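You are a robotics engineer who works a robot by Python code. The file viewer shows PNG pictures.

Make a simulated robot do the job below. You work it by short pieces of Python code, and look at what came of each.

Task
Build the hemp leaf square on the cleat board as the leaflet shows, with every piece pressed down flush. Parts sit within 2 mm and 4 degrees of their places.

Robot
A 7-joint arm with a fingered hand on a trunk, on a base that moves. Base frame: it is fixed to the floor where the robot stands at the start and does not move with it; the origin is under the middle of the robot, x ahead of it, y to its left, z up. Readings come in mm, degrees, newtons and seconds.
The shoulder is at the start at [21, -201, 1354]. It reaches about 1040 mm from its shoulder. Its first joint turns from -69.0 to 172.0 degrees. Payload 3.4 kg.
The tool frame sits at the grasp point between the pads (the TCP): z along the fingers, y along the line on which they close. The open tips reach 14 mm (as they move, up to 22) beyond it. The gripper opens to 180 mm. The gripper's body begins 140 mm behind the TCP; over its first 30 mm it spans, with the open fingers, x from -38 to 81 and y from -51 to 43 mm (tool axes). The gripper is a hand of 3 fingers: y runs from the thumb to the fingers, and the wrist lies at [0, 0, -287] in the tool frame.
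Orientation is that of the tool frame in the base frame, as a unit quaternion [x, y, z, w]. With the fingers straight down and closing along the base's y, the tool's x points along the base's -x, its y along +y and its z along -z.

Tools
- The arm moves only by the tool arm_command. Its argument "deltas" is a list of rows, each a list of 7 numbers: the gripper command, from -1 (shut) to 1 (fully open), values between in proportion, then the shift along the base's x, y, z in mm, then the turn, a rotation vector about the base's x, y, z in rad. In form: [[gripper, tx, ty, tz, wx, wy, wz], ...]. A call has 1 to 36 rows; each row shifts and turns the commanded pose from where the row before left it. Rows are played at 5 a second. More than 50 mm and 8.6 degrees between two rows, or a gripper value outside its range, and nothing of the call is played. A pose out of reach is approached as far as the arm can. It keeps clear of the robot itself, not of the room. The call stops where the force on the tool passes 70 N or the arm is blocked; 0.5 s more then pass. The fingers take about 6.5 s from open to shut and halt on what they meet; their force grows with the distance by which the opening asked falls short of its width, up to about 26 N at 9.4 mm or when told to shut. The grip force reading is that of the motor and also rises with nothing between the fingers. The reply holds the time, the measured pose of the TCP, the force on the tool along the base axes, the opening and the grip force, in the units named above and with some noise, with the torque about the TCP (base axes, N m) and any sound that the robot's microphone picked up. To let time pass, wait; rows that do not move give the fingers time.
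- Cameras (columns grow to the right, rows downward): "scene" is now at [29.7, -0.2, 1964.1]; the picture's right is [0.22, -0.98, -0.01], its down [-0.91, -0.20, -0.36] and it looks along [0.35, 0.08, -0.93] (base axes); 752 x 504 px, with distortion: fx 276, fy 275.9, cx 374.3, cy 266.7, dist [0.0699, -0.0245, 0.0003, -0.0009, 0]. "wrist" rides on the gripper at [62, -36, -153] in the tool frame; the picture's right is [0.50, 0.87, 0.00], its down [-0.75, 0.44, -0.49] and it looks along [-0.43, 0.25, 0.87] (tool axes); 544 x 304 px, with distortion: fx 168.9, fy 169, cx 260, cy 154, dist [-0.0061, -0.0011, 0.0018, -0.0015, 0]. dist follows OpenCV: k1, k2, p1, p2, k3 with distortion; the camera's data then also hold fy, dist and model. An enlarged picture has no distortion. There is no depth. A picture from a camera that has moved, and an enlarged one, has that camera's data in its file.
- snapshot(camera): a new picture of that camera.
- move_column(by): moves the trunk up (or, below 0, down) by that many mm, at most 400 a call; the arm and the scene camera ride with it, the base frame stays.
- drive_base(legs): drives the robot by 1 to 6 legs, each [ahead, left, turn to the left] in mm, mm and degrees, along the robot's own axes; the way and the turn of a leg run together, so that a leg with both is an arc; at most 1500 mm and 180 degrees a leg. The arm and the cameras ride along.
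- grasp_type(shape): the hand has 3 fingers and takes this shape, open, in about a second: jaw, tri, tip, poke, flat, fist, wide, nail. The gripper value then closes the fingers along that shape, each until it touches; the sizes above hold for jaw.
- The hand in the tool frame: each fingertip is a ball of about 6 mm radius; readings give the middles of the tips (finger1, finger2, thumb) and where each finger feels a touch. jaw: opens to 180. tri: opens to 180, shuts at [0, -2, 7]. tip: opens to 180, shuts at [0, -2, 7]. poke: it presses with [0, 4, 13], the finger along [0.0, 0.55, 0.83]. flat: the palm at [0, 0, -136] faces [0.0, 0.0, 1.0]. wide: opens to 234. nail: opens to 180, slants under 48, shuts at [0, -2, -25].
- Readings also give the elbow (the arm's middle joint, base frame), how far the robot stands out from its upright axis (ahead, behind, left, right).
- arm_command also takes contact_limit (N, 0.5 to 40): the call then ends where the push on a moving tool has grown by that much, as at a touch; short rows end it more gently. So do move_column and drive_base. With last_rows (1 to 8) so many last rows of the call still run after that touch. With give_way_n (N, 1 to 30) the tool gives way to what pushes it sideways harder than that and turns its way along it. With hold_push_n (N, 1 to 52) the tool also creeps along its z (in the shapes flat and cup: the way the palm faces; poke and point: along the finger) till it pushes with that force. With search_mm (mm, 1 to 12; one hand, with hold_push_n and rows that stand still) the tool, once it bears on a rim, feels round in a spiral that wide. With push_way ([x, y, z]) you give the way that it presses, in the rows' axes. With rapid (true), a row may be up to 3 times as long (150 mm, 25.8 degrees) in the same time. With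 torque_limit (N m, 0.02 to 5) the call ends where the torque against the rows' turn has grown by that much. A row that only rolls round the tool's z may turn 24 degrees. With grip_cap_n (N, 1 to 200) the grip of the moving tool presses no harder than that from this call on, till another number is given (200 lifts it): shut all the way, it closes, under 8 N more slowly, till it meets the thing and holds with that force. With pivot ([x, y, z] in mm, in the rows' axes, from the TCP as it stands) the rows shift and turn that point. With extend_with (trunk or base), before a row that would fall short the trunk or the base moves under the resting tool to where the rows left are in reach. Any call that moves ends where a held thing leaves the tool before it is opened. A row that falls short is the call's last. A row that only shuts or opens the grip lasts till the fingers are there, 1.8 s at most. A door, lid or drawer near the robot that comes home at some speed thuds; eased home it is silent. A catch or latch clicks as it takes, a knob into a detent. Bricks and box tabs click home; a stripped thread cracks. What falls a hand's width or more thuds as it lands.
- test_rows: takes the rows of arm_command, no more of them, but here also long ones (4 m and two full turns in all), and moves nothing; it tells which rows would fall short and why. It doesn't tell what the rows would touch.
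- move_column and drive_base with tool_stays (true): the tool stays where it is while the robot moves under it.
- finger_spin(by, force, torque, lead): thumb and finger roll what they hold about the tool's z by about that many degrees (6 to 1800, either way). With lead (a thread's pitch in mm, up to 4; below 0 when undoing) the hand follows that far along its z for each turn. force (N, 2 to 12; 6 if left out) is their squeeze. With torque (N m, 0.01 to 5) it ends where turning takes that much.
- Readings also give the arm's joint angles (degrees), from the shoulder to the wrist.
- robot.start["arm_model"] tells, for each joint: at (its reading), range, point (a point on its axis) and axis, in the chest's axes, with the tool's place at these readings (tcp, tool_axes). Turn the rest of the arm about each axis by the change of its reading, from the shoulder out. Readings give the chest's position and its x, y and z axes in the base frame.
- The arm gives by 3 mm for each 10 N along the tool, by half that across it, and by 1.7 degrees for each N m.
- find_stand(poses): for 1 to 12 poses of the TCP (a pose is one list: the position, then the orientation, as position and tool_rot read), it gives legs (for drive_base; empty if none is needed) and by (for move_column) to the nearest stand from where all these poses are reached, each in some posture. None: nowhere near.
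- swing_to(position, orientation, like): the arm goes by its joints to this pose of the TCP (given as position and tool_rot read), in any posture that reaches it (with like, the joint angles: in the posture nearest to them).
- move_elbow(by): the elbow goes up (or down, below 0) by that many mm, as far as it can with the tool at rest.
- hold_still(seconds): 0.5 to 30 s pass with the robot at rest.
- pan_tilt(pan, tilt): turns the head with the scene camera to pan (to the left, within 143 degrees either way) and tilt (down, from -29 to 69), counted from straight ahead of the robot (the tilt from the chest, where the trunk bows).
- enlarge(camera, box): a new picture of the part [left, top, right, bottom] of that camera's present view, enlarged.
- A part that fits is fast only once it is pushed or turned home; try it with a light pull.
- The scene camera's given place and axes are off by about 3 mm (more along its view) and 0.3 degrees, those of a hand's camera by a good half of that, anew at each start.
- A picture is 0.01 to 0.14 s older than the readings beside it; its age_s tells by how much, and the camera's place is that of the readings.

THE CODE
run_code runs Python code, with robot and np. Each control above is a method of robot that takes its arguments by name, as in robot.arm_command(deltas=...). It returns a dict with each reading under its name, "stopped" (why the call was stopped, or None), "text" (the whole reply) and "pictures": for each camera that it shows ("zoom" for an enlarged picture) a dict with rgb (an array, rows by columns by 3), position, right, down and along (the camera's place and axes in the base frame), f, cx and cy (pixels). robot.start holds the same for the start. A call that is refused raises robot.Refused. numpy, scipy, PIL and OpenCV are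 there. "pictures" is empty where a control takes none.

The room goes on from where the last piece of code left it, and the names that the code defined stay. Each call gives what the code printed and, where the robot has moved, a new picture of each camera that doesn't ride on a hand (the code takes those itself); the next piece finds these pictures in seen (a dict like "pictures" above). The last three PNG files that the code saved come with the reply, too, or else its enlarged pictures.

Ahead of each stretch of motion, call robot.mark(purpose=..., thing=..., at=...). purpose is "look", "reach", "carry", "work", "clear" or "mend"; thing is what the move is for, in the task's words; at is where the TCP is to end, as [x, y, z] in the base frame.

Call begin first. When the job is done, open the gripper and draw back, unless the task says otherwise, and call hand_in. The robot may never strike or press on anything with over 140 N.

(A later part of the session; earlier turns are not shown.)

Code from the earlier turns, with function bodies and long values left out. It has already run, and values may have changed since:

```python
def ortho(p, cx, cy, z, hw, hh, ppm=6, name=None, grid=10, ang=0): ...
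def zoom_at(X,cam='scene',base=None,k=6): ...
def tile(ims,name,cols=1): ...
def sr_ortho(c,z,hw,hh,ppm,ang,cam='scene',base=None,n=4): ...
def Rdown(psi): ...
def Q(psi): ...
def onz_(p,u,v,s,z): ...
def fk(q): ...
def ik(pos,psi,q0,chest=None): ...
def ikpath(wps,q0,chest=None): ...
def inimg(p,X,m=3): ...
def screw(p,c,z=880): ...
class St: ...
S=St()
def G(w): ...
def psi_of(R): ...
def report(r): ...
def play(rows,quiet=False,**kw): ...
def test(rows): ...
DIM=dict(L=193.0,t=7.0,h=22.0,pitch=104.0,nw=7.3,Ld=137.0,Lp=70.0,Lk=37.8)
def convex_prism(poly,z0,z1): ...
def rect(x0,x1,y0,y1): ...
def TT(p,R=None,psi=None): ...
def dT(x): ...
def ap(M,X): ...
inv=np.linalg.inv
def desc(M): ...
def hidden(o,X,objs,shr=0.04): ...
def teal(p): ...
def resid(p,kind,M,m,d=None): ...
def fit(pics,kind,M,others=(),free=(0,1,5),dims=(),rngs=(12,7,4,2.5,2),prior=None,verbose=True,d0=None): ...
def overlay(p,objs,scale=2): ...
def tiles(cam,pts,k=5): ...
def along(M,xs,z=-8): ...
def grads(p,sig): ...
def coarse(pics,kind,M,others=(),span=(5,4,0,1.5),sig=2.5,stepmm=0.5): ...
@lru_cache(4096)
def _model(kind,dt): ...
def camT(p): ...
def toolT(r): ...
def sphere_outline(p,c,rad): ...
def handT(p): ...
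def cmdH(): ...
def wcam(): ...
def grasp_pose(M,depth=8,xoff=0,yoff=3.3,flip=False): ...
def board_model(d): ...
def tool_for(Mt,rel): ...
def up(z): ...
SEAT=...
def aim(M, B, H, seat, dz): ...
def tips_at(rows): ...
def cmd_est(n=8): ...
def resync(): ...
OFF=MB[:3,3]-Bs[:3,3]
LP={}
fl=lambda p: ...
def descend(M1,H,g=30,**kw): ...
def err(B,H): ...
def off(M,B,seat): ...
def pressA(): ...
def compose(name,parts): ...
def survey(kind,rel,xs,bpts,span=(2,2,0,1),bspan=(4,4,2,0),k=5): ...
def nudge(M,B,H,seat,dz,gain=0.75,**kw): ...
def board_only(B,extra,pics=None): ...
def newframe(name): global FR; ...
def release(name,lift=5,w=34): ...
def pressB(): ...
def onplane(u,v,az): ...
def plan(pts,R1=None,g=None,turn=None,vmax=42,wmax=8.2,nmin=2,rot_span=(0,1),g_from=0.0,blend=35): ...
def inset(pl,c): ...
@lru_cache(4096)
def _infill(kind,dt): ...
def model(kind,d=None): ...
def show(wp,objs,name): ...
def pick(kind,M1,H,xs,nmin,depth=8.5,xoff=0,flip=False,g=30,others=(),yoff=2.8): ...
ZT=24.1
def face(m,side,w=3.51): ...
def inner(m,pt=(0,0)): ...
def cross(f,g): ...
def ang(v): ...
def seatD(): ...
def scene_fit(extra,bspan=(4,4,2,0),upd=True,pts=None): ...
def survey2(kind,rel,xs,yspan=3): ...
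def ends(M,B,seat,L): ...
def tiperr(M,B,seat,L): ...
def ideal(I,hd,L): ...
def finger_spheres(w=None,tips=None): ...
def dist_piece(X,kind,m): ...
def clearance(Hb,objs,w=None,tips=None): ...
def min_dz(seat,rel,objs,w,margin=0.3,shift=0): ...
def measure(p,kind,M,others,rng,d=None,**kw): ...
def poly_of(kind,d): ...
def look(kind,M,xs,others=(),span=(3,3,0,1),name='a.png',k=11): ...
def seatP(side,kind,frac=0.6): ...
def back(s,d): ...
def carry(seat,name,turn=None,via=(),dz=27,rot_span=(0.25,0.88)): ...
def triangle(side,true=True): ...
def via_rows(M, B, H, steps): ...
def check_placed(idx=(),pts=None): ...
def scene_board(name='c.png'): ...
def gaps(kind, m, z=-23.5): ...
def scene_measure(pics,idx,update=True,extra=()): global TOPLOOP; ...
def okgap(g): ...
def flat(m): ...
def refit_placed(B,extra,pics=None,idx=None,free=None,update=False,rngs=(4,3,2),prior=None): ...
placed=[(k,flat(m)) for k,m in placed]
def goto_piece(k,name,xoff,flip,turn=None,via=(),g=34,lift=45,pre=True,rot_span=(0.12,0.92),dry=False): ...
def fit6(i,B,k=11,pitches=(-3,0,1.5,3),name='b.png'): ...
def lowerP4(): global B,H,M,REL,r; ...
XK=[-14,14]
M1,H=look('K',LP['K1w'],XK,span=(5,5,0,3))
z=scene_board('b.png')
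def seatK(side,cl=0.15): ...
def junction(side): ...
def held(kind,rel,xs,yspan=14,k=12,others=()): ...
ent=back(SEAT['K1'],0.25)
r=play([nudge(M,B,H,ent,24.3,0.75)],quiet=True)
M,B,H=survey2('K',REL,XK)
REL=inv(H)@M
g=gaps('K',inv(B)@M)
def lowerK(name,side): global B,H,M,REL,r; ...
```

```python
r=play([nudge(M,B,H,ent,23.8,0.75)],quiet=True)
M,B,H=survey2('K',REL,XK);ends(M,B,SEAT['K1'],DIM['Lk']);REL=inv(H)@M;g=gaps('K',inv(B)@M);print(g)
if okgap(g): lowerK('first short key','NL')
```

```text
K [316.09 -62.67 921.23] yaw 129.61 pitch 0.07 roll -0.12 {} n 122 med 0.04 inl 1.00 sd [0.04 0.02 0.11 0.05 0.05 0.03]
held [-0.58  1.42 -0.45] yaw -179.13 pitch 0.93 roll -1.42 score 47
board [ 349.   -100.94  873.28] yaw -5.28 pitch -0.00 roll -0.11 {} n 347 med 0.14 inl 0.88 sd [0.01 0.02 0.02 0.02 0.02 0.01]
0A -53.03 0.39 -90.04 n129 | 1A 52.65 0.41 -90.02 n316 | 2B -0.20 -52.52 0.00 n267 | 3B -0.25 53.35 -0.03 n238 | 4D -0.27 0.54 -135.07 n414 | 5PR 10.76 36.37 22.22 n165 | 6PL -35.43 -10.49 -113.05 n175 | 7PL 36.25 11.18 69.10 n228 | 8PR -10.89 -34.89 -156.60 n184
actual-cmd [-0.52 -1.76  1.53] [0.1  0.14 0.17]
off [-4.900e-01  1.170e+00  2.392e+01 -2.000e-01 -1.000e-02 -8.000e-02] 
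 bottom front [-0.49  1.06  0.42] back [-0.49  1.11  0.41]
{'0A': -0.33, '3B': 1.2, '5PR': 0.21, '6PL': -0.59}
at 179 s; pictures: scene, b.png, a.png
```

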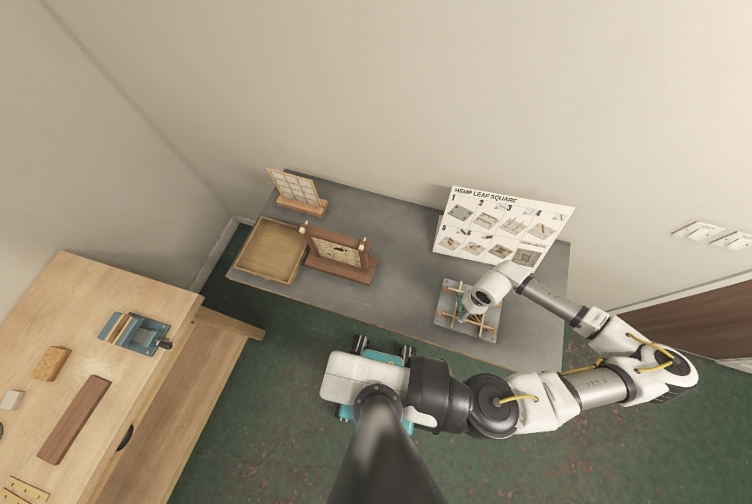

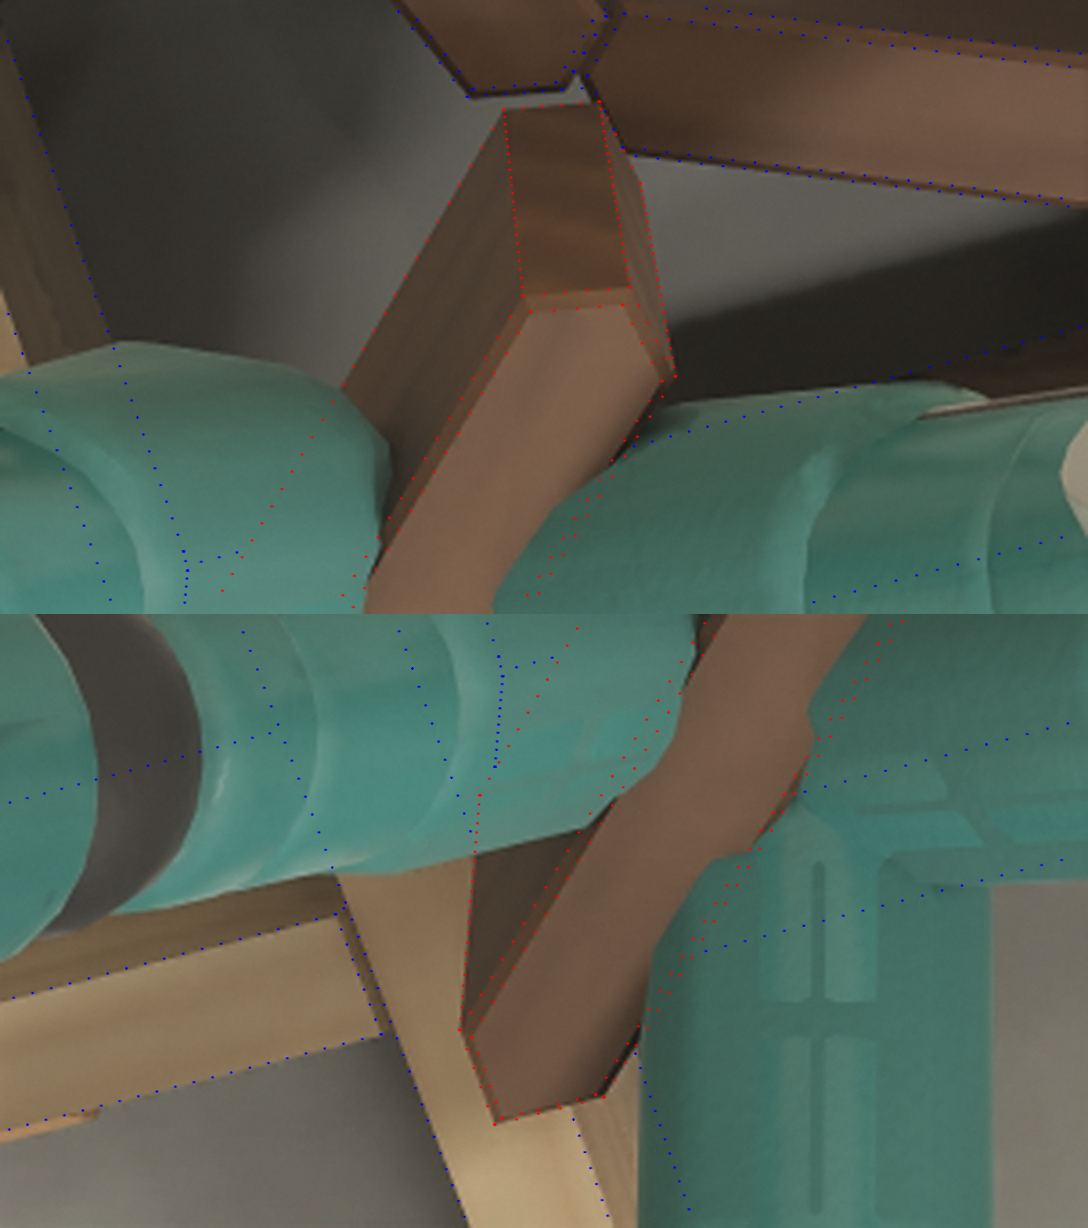

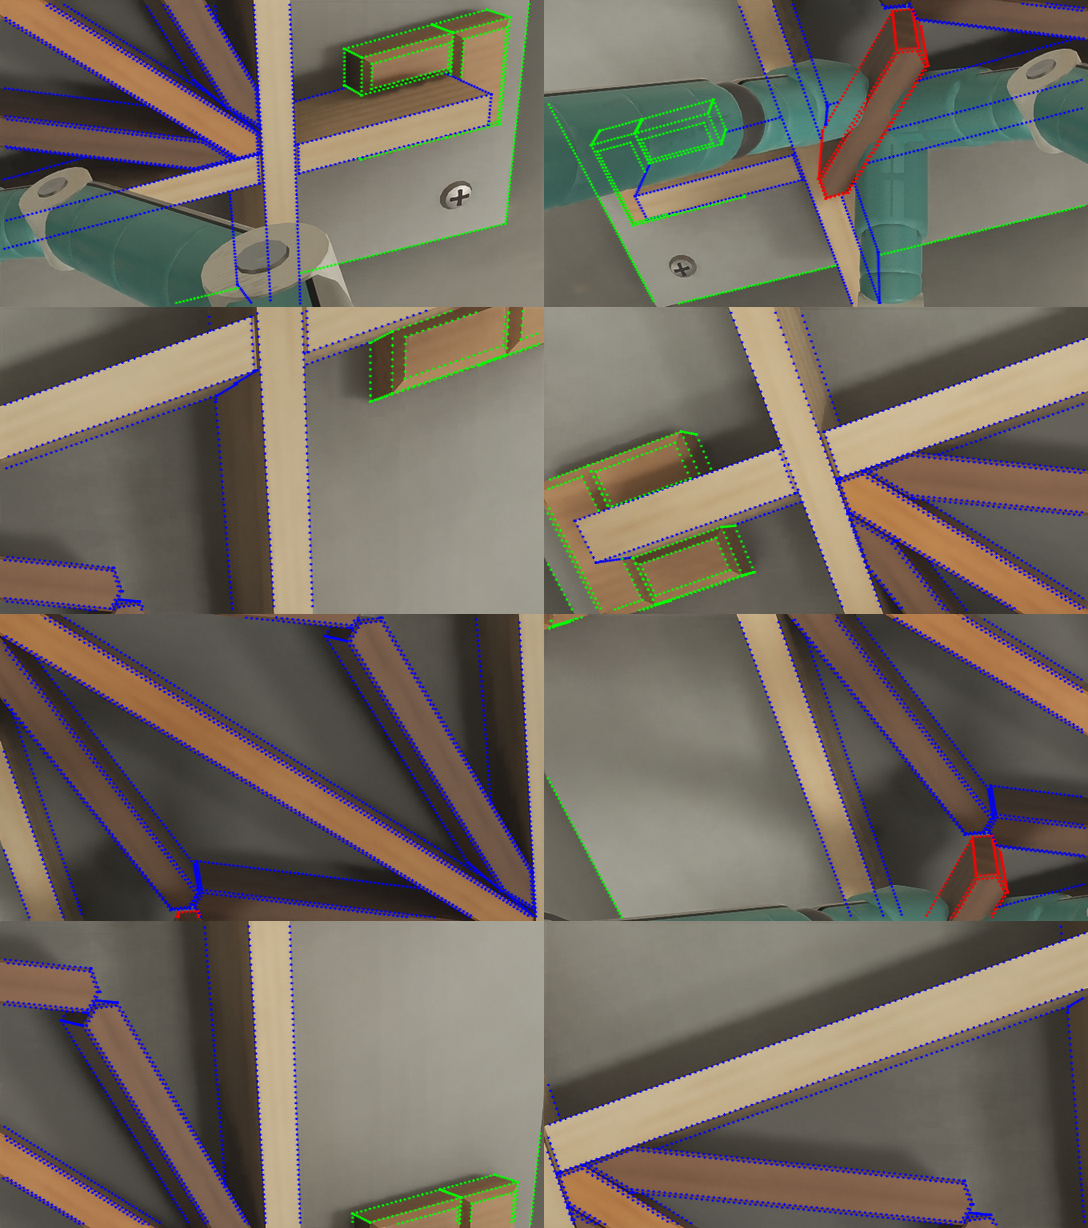

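```python
M,B,H=survey2('K',REL,XK)
print(off(M,B,SEAT['K1']), gaps('K',inv(B)@M))
print(S.p,S.g)
```

```text
K [316.09 -62.67 921.24] yaw 129.62 pitch 0.08 roll -0.13 {} n 122 med 0.04 inl 0.99 sd [0.04 0.02 0.11 0.05 0.05 0.03]
held [-0.58  1.42 -0.44] yaw -179.13 pitch 0.94 roll -1.43 score 49
board [ 349.   -100.94  873.28] yaw -5.28 pitch -0.00 roll -0.11 {} n 347 med 0.13 inl 0.89 sd [0.01 0.02 0.02 0.02 0.02 0.01]
0A -53.03 0.39 -90.04 n129 | 1A 52.65 0.41 -90.02 n315 | 2B -0.20 -52.52 0.00 n269 | 3B -0.25 53.35 -0.03 n238 | 4D -0.27 0.54 -135.07 n414 | 5PR 10.75 36.37 22.22 n164 | 6PL -35.43 -10.49 -113.05 n175 | 7PL 36.26 11.18 69.10 n228 | 8PR -10.89 -34.89 -156.60 n184
actual-cmd [-0.52 -1.76  1.53] [0.1  0.14 0.17]
[-4.90519357e-01  1.16705455e+00  2.39206636e+01 -2.02813703e-01
 -4.10622662e-03 -7.36890028e-02] {'0A': -0.33, '3B': 1.2, '5PR': 0.2, '6PL': -0.59}
[315.85357459 -62.11510243 919.95908269] -1
at 179 s; pictures: b.png, a.png
```

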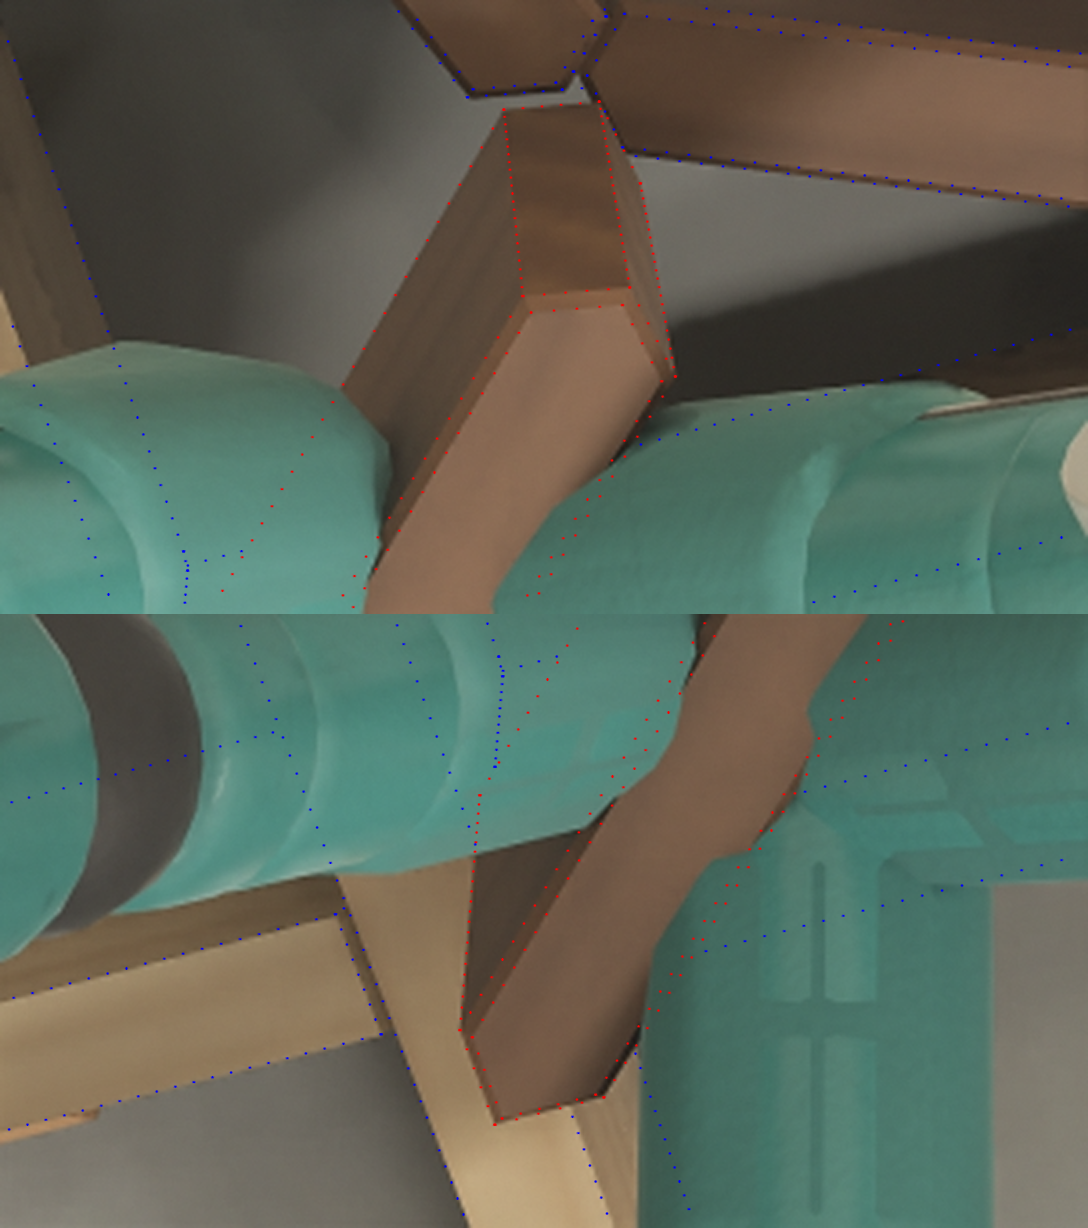

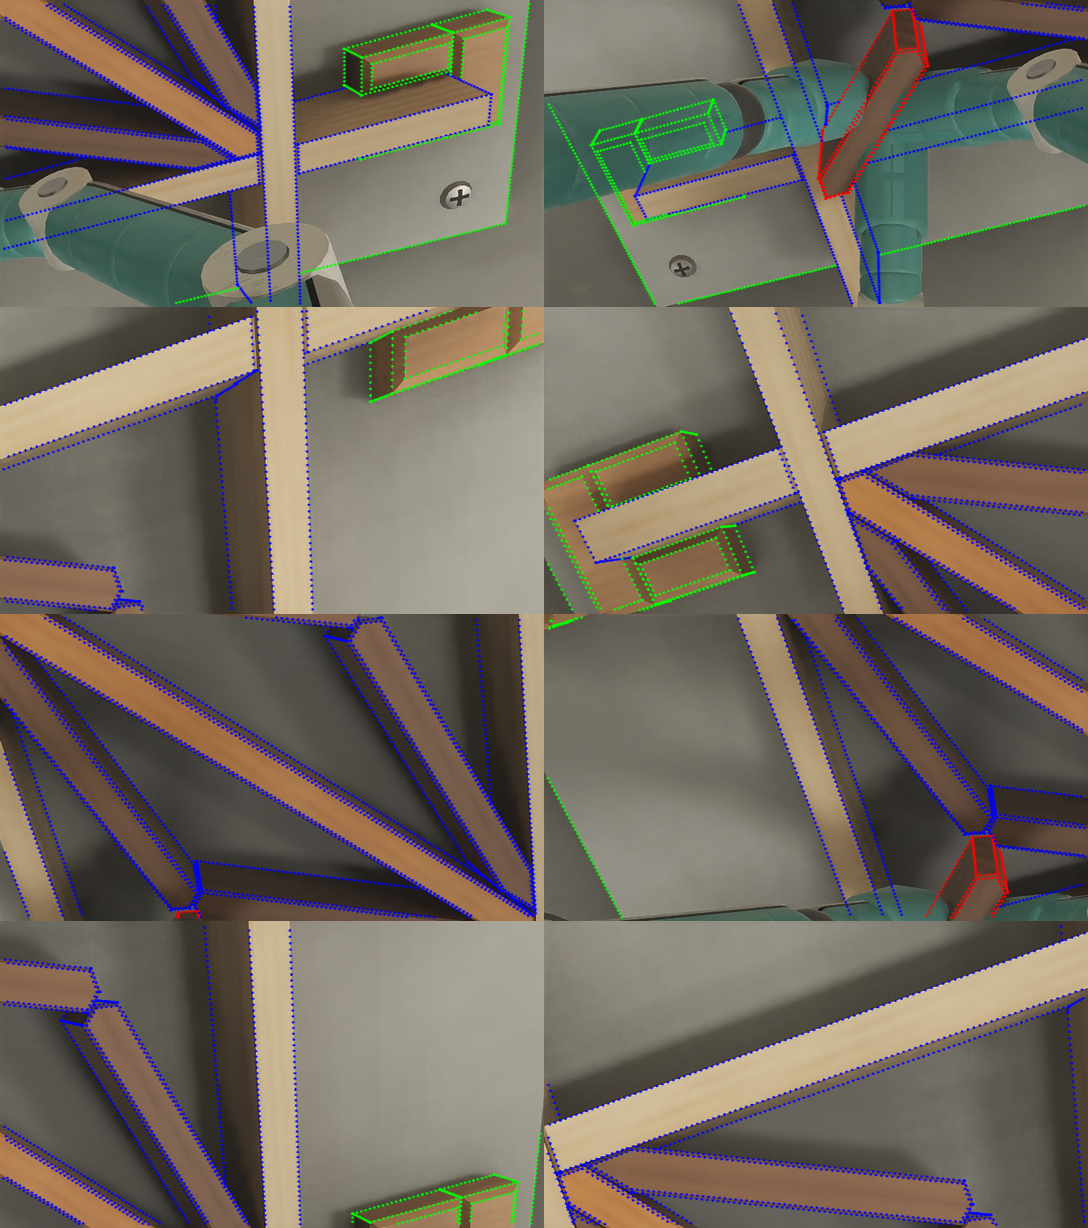

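```python
robot.mark(purpose='work',thing='push first short key into its place',at=fl(S.p-[0,0,11]))
n=nudge(M,B,H,ent,23.7,0.65);print(np.round(n,3))
r=play([n,[-1,0,0,-0.7,0,0,0],[-1,0,0,-1.5,0,0,0],[-1,0,0,-2.5,0,0,0],[-1,0,0,-3,0,0,0],[-1,0,0,-3,0,0,0]],contact_limit=6)
if r['stopped']: resync()
M,B,H=survey2('K',REL,XK);s=junction('NL');ends(M,B,s,DIM['Lk']);REL=inv(H)@M;print(gaps('K',inv(B)@M))
```

```text
[-1.     0.486  0.605 -0.217 -0.002  0.002  0.001]
t 180.8 stopped None | pos [318.1, -60.1, 910.0] cmd [316.3 -61.5 909. ] psi -51.2 dR [ 0.17 -0.07  0.19]
   F [0.4, -2.1, -0.1] T [-0.02, 0.03, 0.0] w 4.7 gf 25.9 tips [[4.4, 5.5, 5.1], [-3.1, 4.4, 6.2], [0.3, -8.0, 5.8]]
   {'touch': [None, None, [-0.2, -4.7, 5.5]], 'joint angles': [78.2, 70.7, -103.2, 125.1, -107.0, 73.6, 18.7], "joints allow a turn about the tool's z of": [150.0, -190.0]}
K [317.99 -62.28 910.03] yaw 130.03 pitch 0.10 roll -0.13 {} n 114 med 0.06 inl 0.99 sd [0.06 0.04 0.15 0.08 0.13 0.05]
held [-0.56  1.34 -0.51] yaw -178.70 pitch 0.98 roll -1.34 score 44
board [ 350.45 -101.81  872.75] yaw -5.29 pitch -0.08 roll -0.03 {} n 328 med 0.13 inl 0.91 sd [0.01 0.02 0.02 0.02 0.02 0.01]
0A -53.08 0.43 -90.03 n140 | 1A 52.63 0.40 -90.03 n307 | 2B -0.21 -52.52 -0.02 n198 | 3B -0.25 53.38 -0.04 n216 | 4D -0.28 0.54 -135.08 n444 | 5PR 10.95 36.28 22.40 n165 | 6PL -35.45 -10.50 -113.09 n171 | 7PL 36.23 11.14 69.09 n227 | 8PR -10.90 -34.88 -156.64 n208
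actual-cmd [-0.43 -0.96  1.84] [0.17 0.07 0.11]
gap 139.69
key slack 0.42
NL leaf ends from key end [array([-0.15, -0.35]), array([-0.81, -0.26])] {'0A': 0.11, '3B': 0.11, '5PR': 0.32, '6PL': 0.49}
off [ 0.15 -0.08 13.25 -0.09  0.03  0.36] 
 bottom front [ 1.400e-01  1.000e-02 -1.026e+01] back [  0.14  -0.23 -10.24]
{'0A': 0.01, '3B': -0.02, '5PR': 0.31, '6PL': 0.71}
at 181 s; pictures: scene, b.png, a.png
```

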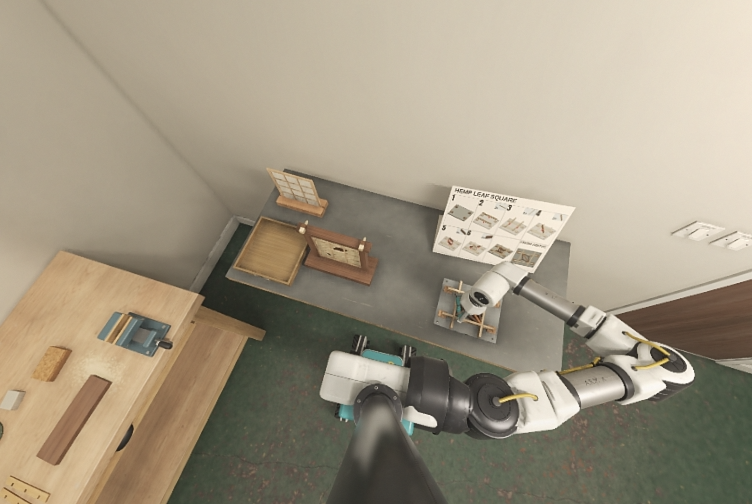

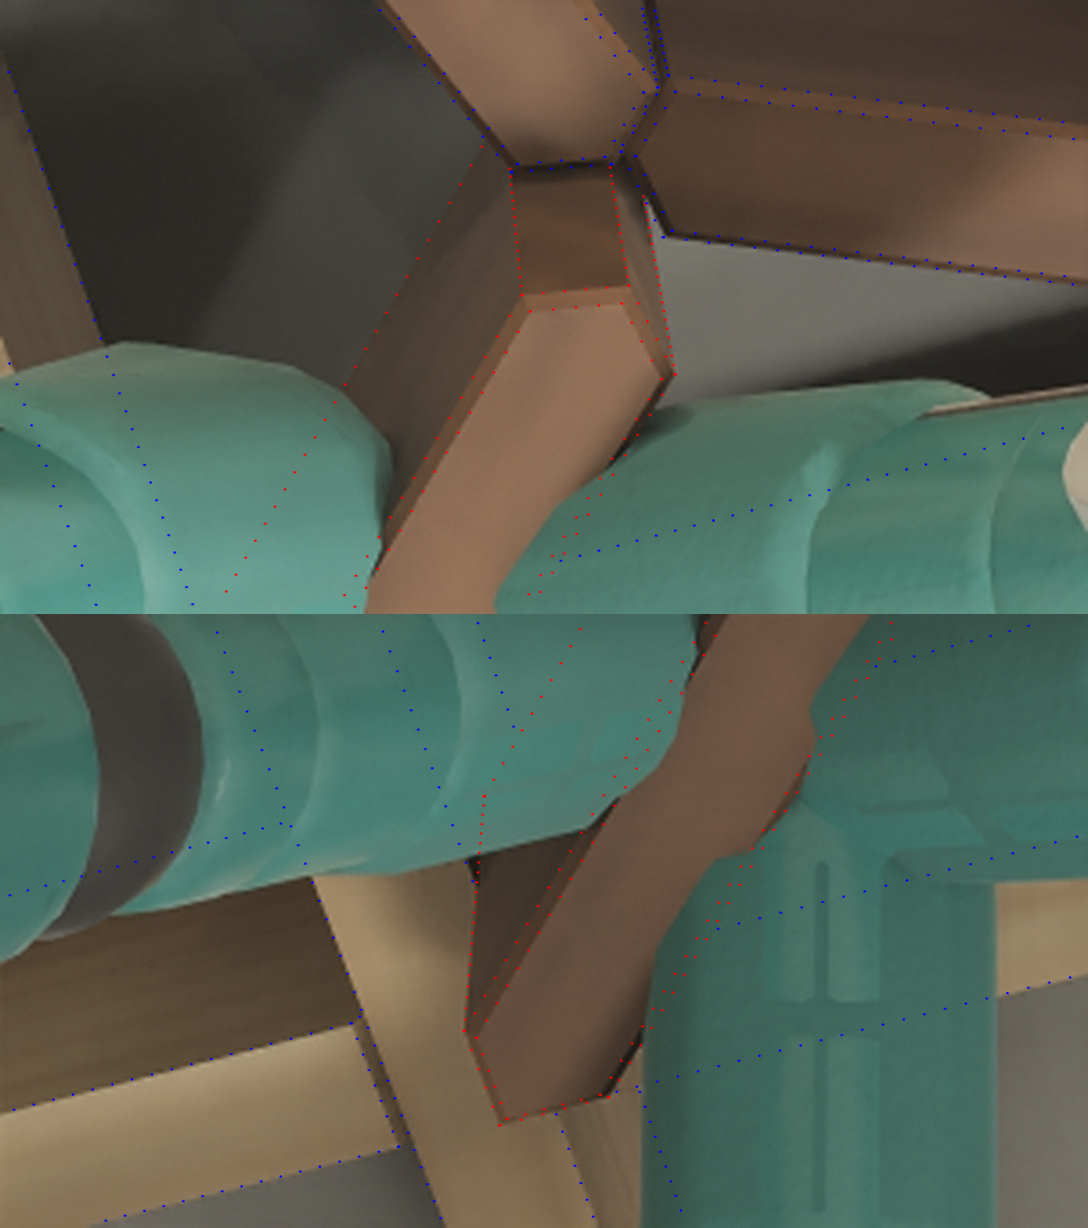

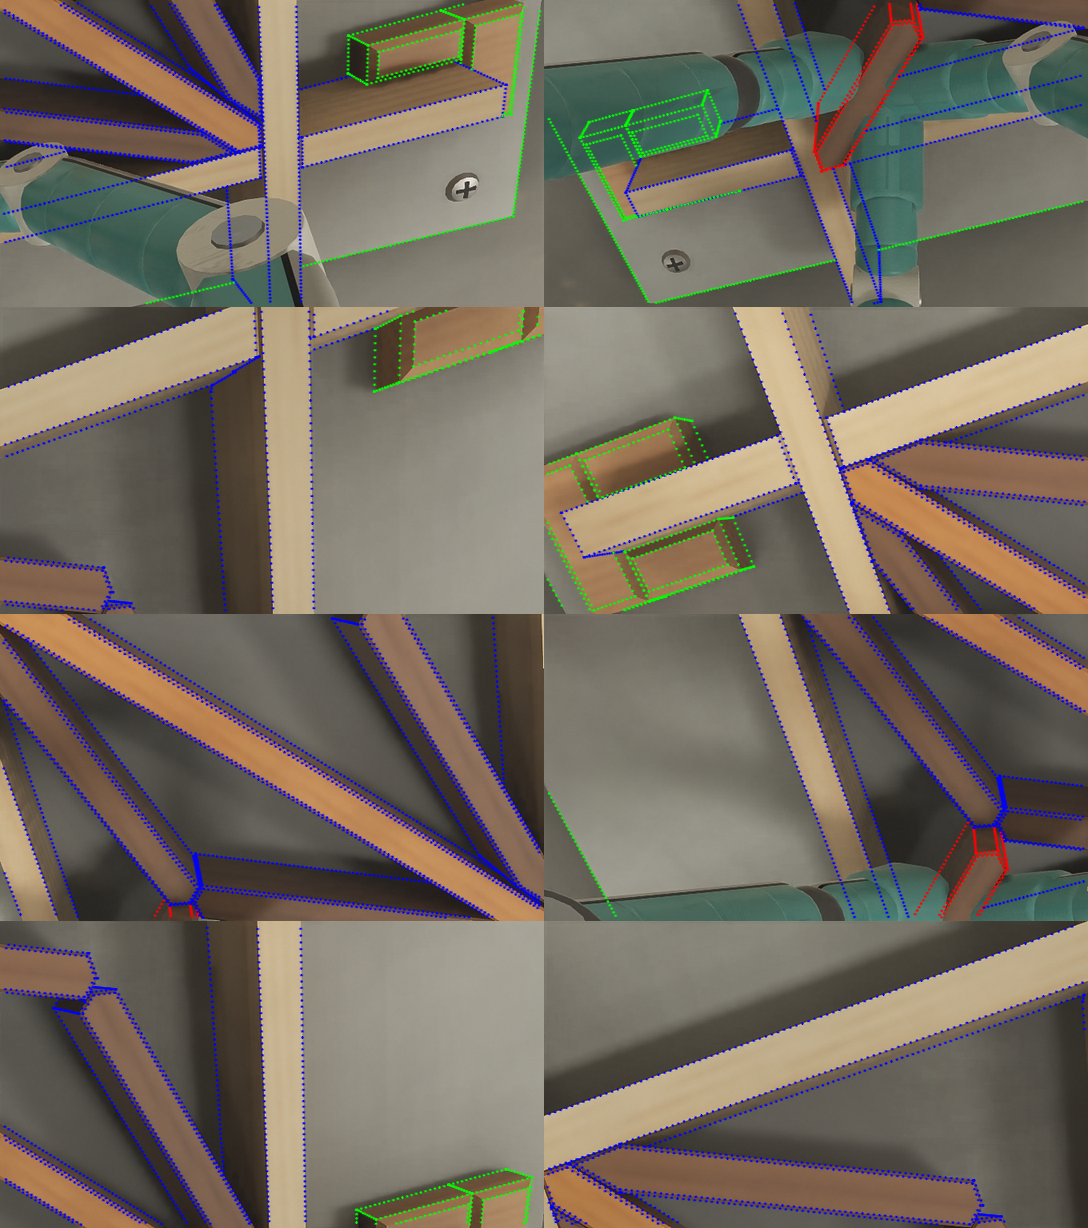

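```python
Hb=inv(B)@H
for d in [0,1,2,3,4,5,6]:
    h=Hb.copy();h[2,3]-=d
    print(d,'now',clearance(h,placed,tips=np.array(r['fingertips'] if 'fingertips' in r else [[4.4, 5.5, 5.1], [-3.1, 4.4, 6.2], [0.3, -8.0, 5.8]]) if not isinstance(r.get('fingertips'),dict) else np.array(list(r['fingertips'].values()))).round(1),[ (w,clearance(h,placed,w).round(1)) for w in (12,16,20)])
```

```text
0 now [8.5 4.4 5.9] [(12, array([3.9, 0.6, 2.5])), (16, array([3. , 0.5, 1.5])), (20, array([2.1, 0.6, 0.7]))]
1 now [7.9 3.8 5.3] [(12, array([ 3.3, -0.4,  1.8])), (16, array([ 2.3, -0.5,  0.7])), (20, array([ 1.4, -0.4, -0.2]))]
2 now [7.4 3.1 4.8] [(12, array([ 2.7, -1.4,  1.2])), (16, array([ 1.7, -1.5,  0. ])), (20, array([ 0.7, -1.4, -1. ]))]
3 now [7.  2.5 4.2] [(12, array([ 2.2, -2.4,  0.6])), (16, array([ 1.2, -2.5, -0.6])), (20, array([ 0.1, -2.4, -1.7]))]
4 now [6.6 1.8 3.6] [(12, array([ 1.6, -3.4,  0. ])), (16, array([ 0.6, -3.5, -1.1])), (20, array([-0.4, -3.4, -2.3]))]
5 now [6.2 1.2 3. ] [(12, array([ 1.1, -4.3, -0.5])), (16, array([ 0.1, -4.5, -1.7])), (20, array([-0.9, -4.4, -2.8]))]
6 now [6.  0.5 2.4] [(12, array([ 0.6, -5.1, -1.1])), (16, array([-0.4, -5.5, -2.2])), (20, array([-1.4, -5.4, -3.4]))]
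at 181 s; pictures: none, as the robot has not moved
```

```python
robot.mark(purpose='clear',thing='let go of the first short key',at=fl(S.p+[0,0,2]))
r=play([[G(16),0,0,0,0,0,0],[G(16),0,0,0,0,0,0]])
SEAT['K1']=seatK('NL')
placed.append(('K',SEAT['K1']))
B=scene_fit([]);m=fit6(9,B)
```

```text
t 182.2 stopped None | pos [317.9, -59.7, 909.9] cmd [316.3 -61.5 909. ] psi -51.2 dR [ 0.17 -0.07  0.19]
   F [0.2, -0.7, 0.4] T [0.02, 0.01, -0.01] w 16.9 gf 0.1 tips [[11.1, 7.5, 7.3], [-12.1, 8.7, 7.3], [0.1, -13.5, 6.8]]
   {'mean force': [-0.09, -0.41, 0.19], 'touch': [None, [-13.4, 4.6, 14.2], None], 'joint angles': [78.2, 70.7, -103.2, 125.1, -107.1, 73.6, 18.7], "joints allow a turn about the tool's z of": [150.0, -190.0]}
gap 139.69
key slack 0.42
board [ 350.44 -101.91  872.87] yaw -5.29 pitch -0.08 roll -0.04 {} n 336 med 0.13 inl 0.91 sd [0.01 0.02 0.02 0.01 0.02 0.01]
0A -53.06 0.42 -90.04 n146 | 1A 52.64 0.39 -90.02 n302 | 2B -0.20 -52.53 -0.03 n190 | 3B -0.25 53.35 -0.04 n211 | 4D -0.11 0.58 -135.14 n452 | 5PR 11.65 35.96 23.02 n159 | 6PL -35.39 -10.78 -113.38 n168 | 7PL 36.24 11.13 69.11 n233 | 8PR -10.91 -34.89 -156.65 n210 | 9K -35.38 35.88 135.50 n67
-3 47 [-34.94  35.46  24.51] yaw 135.04 pitch -2.58 roll 0.07
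0 54 [-34.92  35.34  24.17] yaw 135.59 pitch -0.13 roll 0.03
1.5 54 [-34.87  35.33  24.29] yaw 135.62 pitch -0.00 roll 0.05
3 44 [-35.32  35.68  24.01] yaw 136.16 pitch 2.58 roll 0.03
at 182 s; pictures: scene, b.png
```

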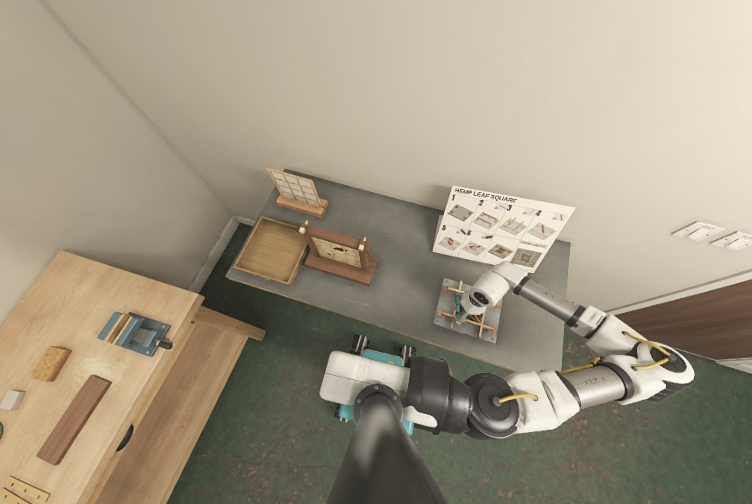

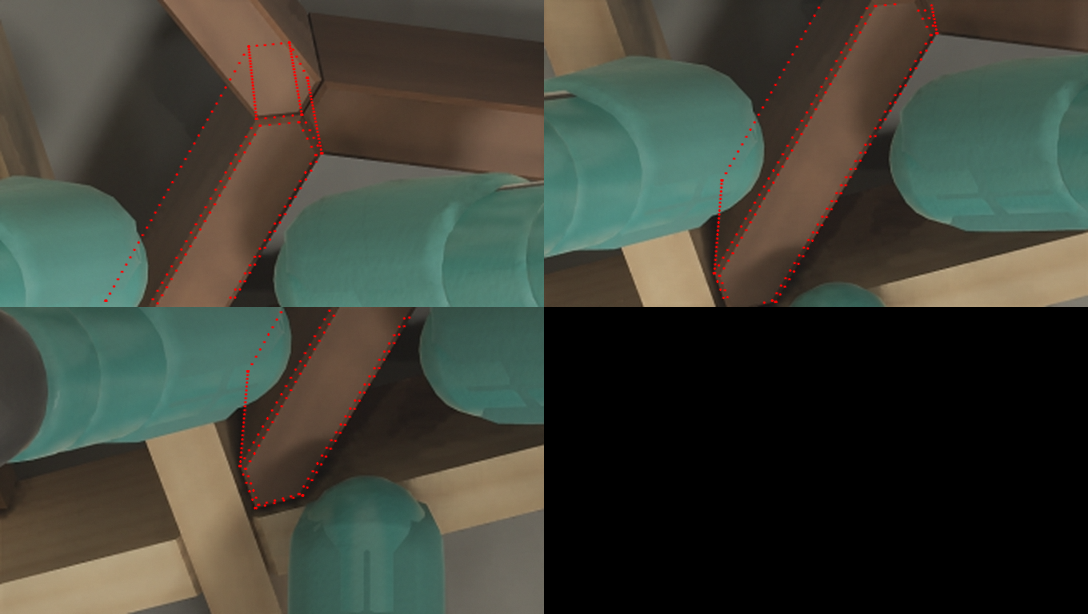

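```python
placed[9]=('K',flat(m) if False else TT([m[0,3],m[1,3],ZT],psi=135.6))
rows=goto_piece('K2','second short key',0,False,turn=None,dry=True)
a=np.array(rows);print(np.c_[a[:,0],S.p+np.cumsum(a[:,1:4],0),np.degrees(np.cumsum(a[:,6]))].round(1))
print(desc(LP['K2w']))
```

```text
17 every row is in reach
fingertips at the last pose, as now bent (base frame): [[504.0, -348.0, 902.0], [506.0, -324.0, 902.0], [527.0, -338.0, 902.0]]
[[-8.000e-01  3.163e+02 -6.150e+01  9.110e+02  0.000e+00]
 [-8.000e-01  3.163e+02 -6.150e+01  9.150e+02  0.000e+00]
 [-8.000e-01  3.163e+02 -6.150e+01  9.230e+02  0.000e+00]
 [-6.000e-01  3.163e+02 -6.150e+01  9.276e+02  0.000e+00]
 [-6.000e-01  3.211e+02 -6.830e+01  9.360e+02 -1.000e-01]
 [-6.000e-01  3.337e+02 -8.600e+01  9.377e+02 -1.900e+00]
 [-6.000e-01  3.504e+02 -1.096e+02  9.375e+02 -6.000e+00]
 [-6.000e-01  3.705e+02 -1.379e+02  9.373e+02 -1.100e+01]
 [-6.000e-01  3.929e+02 -1.694e+02  9.369e+02 -1.600e+01]
 [-6.000e-01  4.164e+02 -2.026e+02  9.366e+02 -2.100e+01]
 [-6.000e-01  4.400e+02 -2.358e+02  9.362e+02 -2.590e+01]
 [-6.000e-01  4.623e+02 -2.673e+02  9.359e+02 -3.090e+01]
 [-6.000e-01  4.824e+02 -2.956e+02  9.356e+02 -3.590e+01]
 [-6.000e-01  4.991e+02 -3.192e+02  9.347e+02 -4.080e+01]
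 [-6.000e-01  5.106e+02 -3.353e+02  9.270e+02 -4.380e+01]
 [-6.000e-01  5.114e+02 -3.366e+02  9.138e+02 -4.470e+01]
 [-6.000e-01  5.114e+02 -3.366e+02  9.092e+02 -4.470e+01]]
[ 512.02 -336.6   885.  ] yaw -96.08 pitch 0.00 roll 0.00
at 182 s; pictures: scene
```

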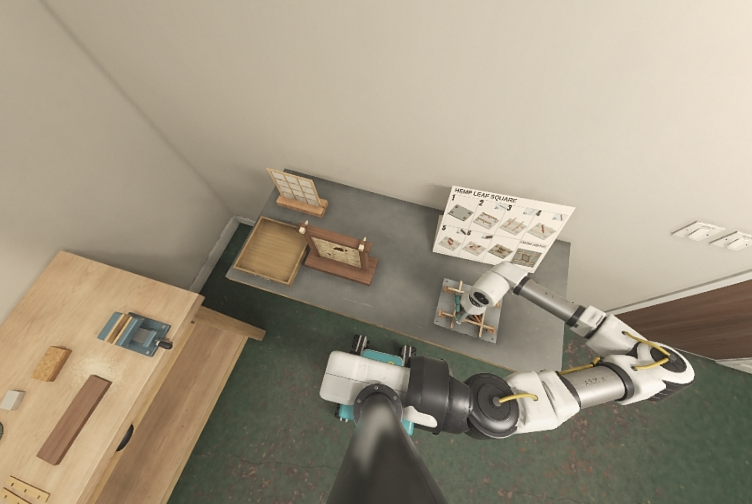

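```python
p,R=grasp_pose(LP['K2w'],depth=5,yoff=2.8,xoff=0,flip=False)
s=finger_spheres(34,None);X=s[:,:3]@R.T+p
cl=(560+np.maximum(X[:,2]-863,0)*145/272-X[:,0])*0.88-s[:,3];print('leaflet clearance',cl.min().round(1),X[:,0].max().round(1),X[:,2].max().round(1))
assert cl.min()>10
r=goto_piece('K2','second short key',0,False)
M1,H=look('K',LP['K2w'],XK,span=(5,5,0,3));print(desc(M1))
```

```text
leaflet clearance 19.5 532.7 894.7
t 186.2 stopped None | pos [511.3, -336.7, 907.6] cmd [ 511.4 -336.6  909.2] psi -95.8 dR [-0.01 -0.16  0.33]
   F [0.4, -0.3, 0.1] T [-0.02, -0.01, 0.0] w 34.2 gf 0.1 tips [[19.9, 12.5, 6.6], [-20.2, 11.8, 7.4], [0.4, -22.8, 7.1]]
   {'joint angles': [78.6, 70.9, -98.3, 70.2, -87.4, 70.3, 5.1], "joints allow a turn about the tool's z of": [160.0, -170.0]}
K [ 514.12 -338.45  884.99] yaw -96.05 pitch 0.00 roll 0.00 {} n 180 med 0.07 inl 0.99 sd [0.05 0.03 0.16 0.04]
rel [  0.03   3.26 -24.12] yaw -0.27 pitch -0.05 roll -0.09 hand z 909.1
[ 514.12 -338.45  884.99] yaw -96.05 pitch 0.00 roll 0.00
at 186 s; pictures: scene, a.png
```

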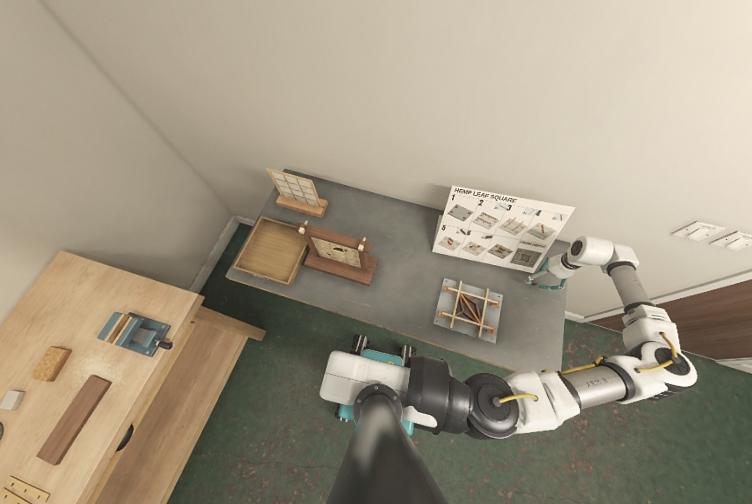

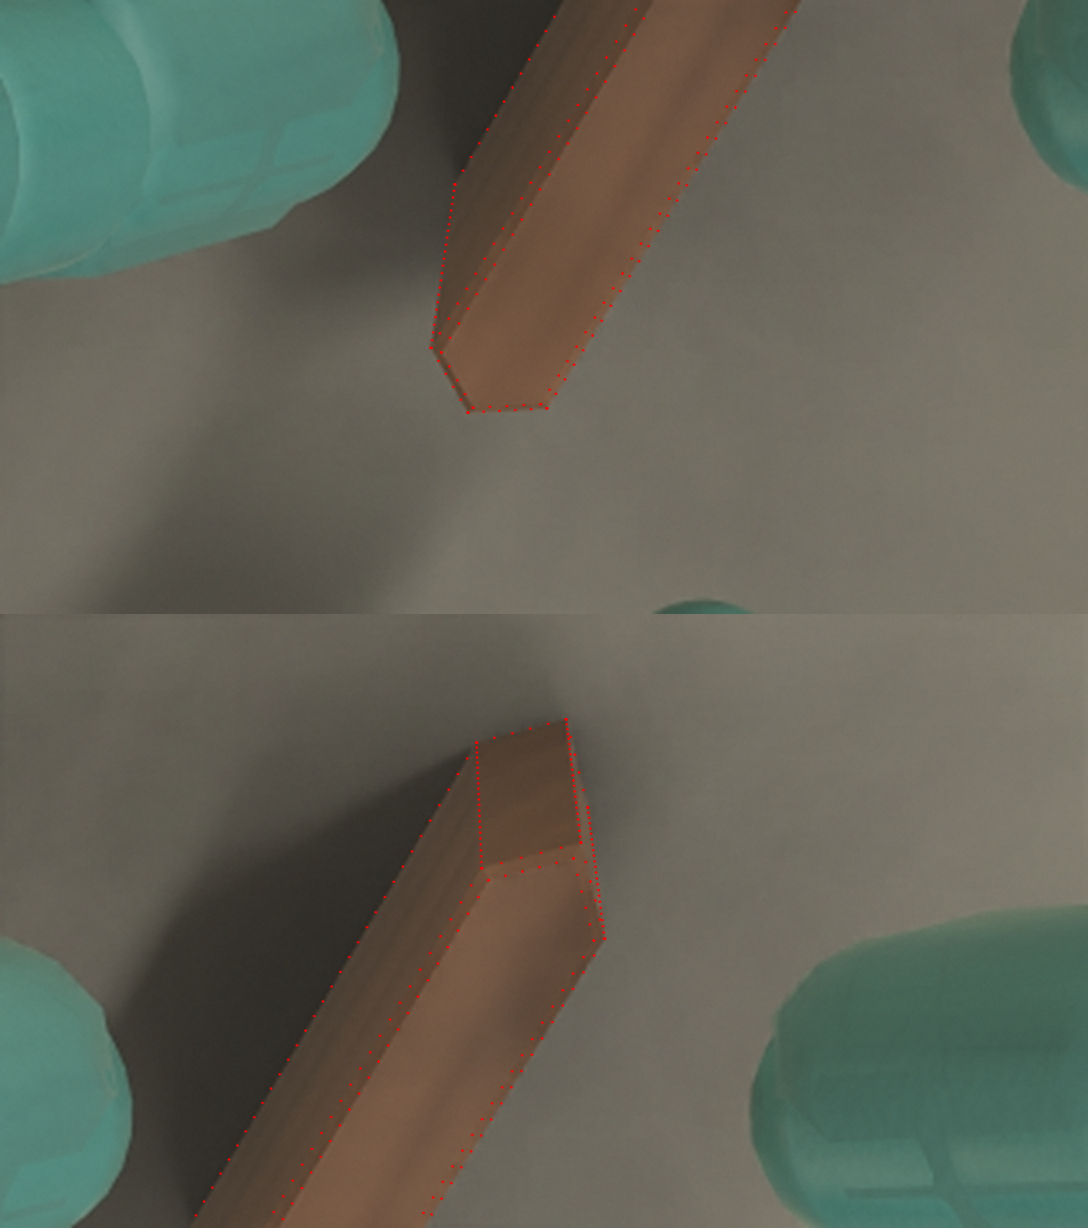

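```python
from PIL import Image
z=robot.enlarge(camera='scene',box=[500,225,620,305])['pictures']['zoom'];Image.fromarray(z['rgb']).save('a.png')
w=robot.snapshot(camera='wrist')['pictures']['wrist'];Image.fromarray(w['rgb']).resize((1088,608)).save('b.png')
scene_board('c.png')
```

```text
at 186 s; pictures: a.png, b.png, c.png
```

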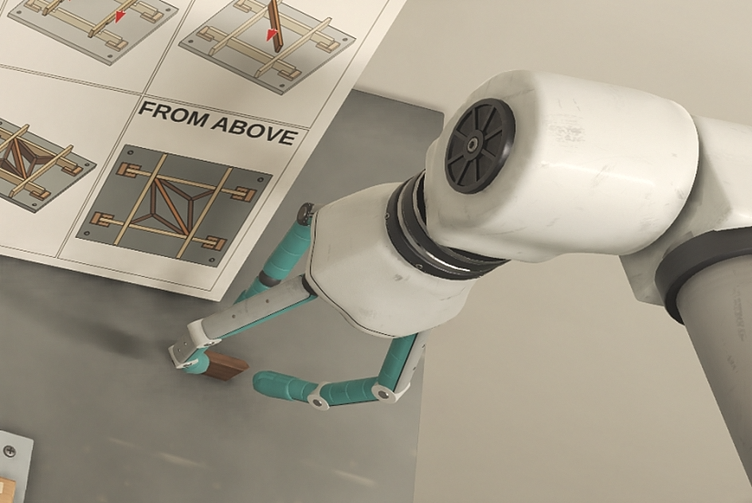

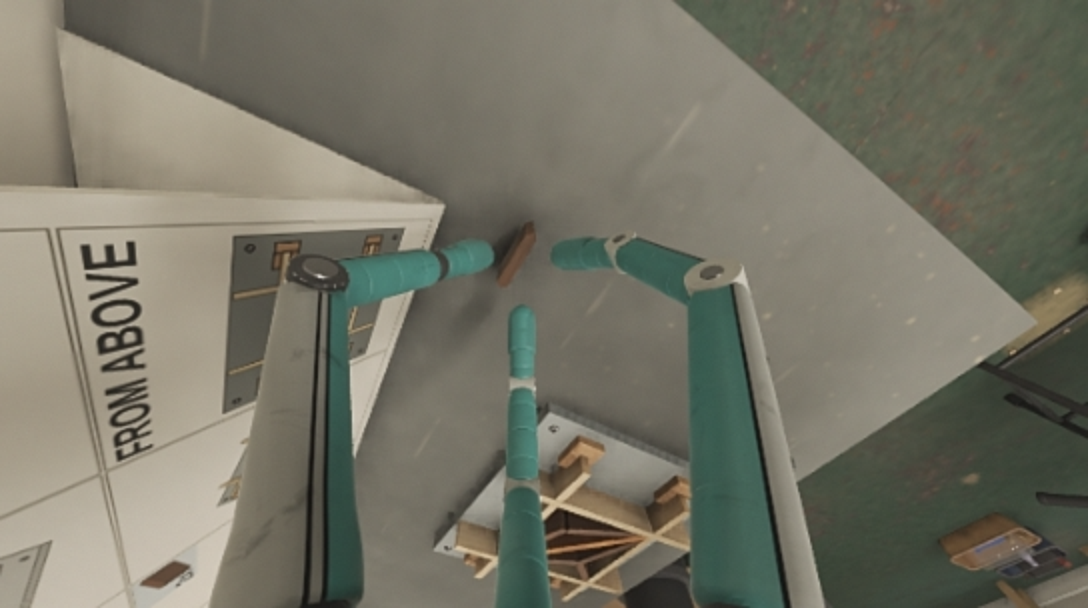

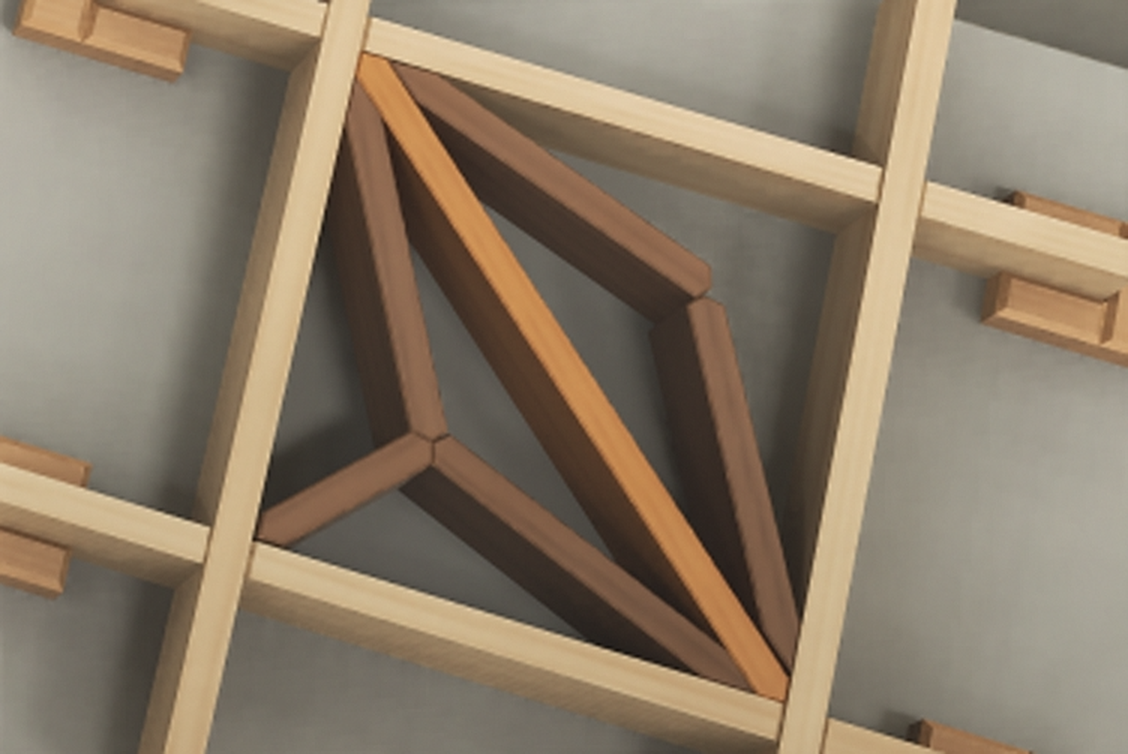

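```python
def ray_(c,u,v,offs=(0,0,0)):
    d=np.array(c['along'])+np.array(c['right'])*(u-c['cx'])/c['f']+np.array(c['down'])*(v-c['cy'])/c['f'];return np.array(c['position'])+offs,d/np.linalg.norm(d)
def tri_(a,b):
    A=sum(np.eye(3)-np.outer(d,d) for o,d in (a,b));bb=sum((np.eye(3)-np.outer(d,d))@o for o,d in (a,b));X=np.linalg.solve(A,bb);return X.round(1),np.linalg.norm(np.cross(X-a[0],a[1])).round(1)
print(OFF)
o=np.array(OFF,float)
for sg in (1,-1):
  print('knuckle',tri_(ray_(w,159,134),ray_(z,306,213,sg*o)),'corner',tri_(ray_(w,222.5,102.5),ray_(z,220,301,sg*o)),'pic corner',tri_(ray_(w,116.5,118.5),ray_(z,273,175,sg*o)),'cell',tri_(ray_(w,29,115),ray_(z,310,125,sg*o)))
```

```text
[0.49593499 6.92370781 0.        ]
knuckle (array([ 579.5, -343.8,  970.7]), np.float64(0.5)) corner (array([ 561.7, -346.2,  865.9]), np.float64(0.5)) pic corner (array([ 612.1, -333.3,  954. ]), np.float64(0.8)) cell (array([ 631.4, -337.8,  984.8]), np.float64(1.1))
knuckle (array([ 573.6, -351.6,  982. ]), np.float64(0.6)) corner (array([ 557.1, -351.9,  880.1]), np.float64(3.8)) pic corner (array([ 604.3, -340.9,  965.7]), np.float64(0.7)) cell (array([ 622.8, -345.4,  994.3]), np.float64(2.7))
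at 186 s; pictures: none, as the robot has not moved
```

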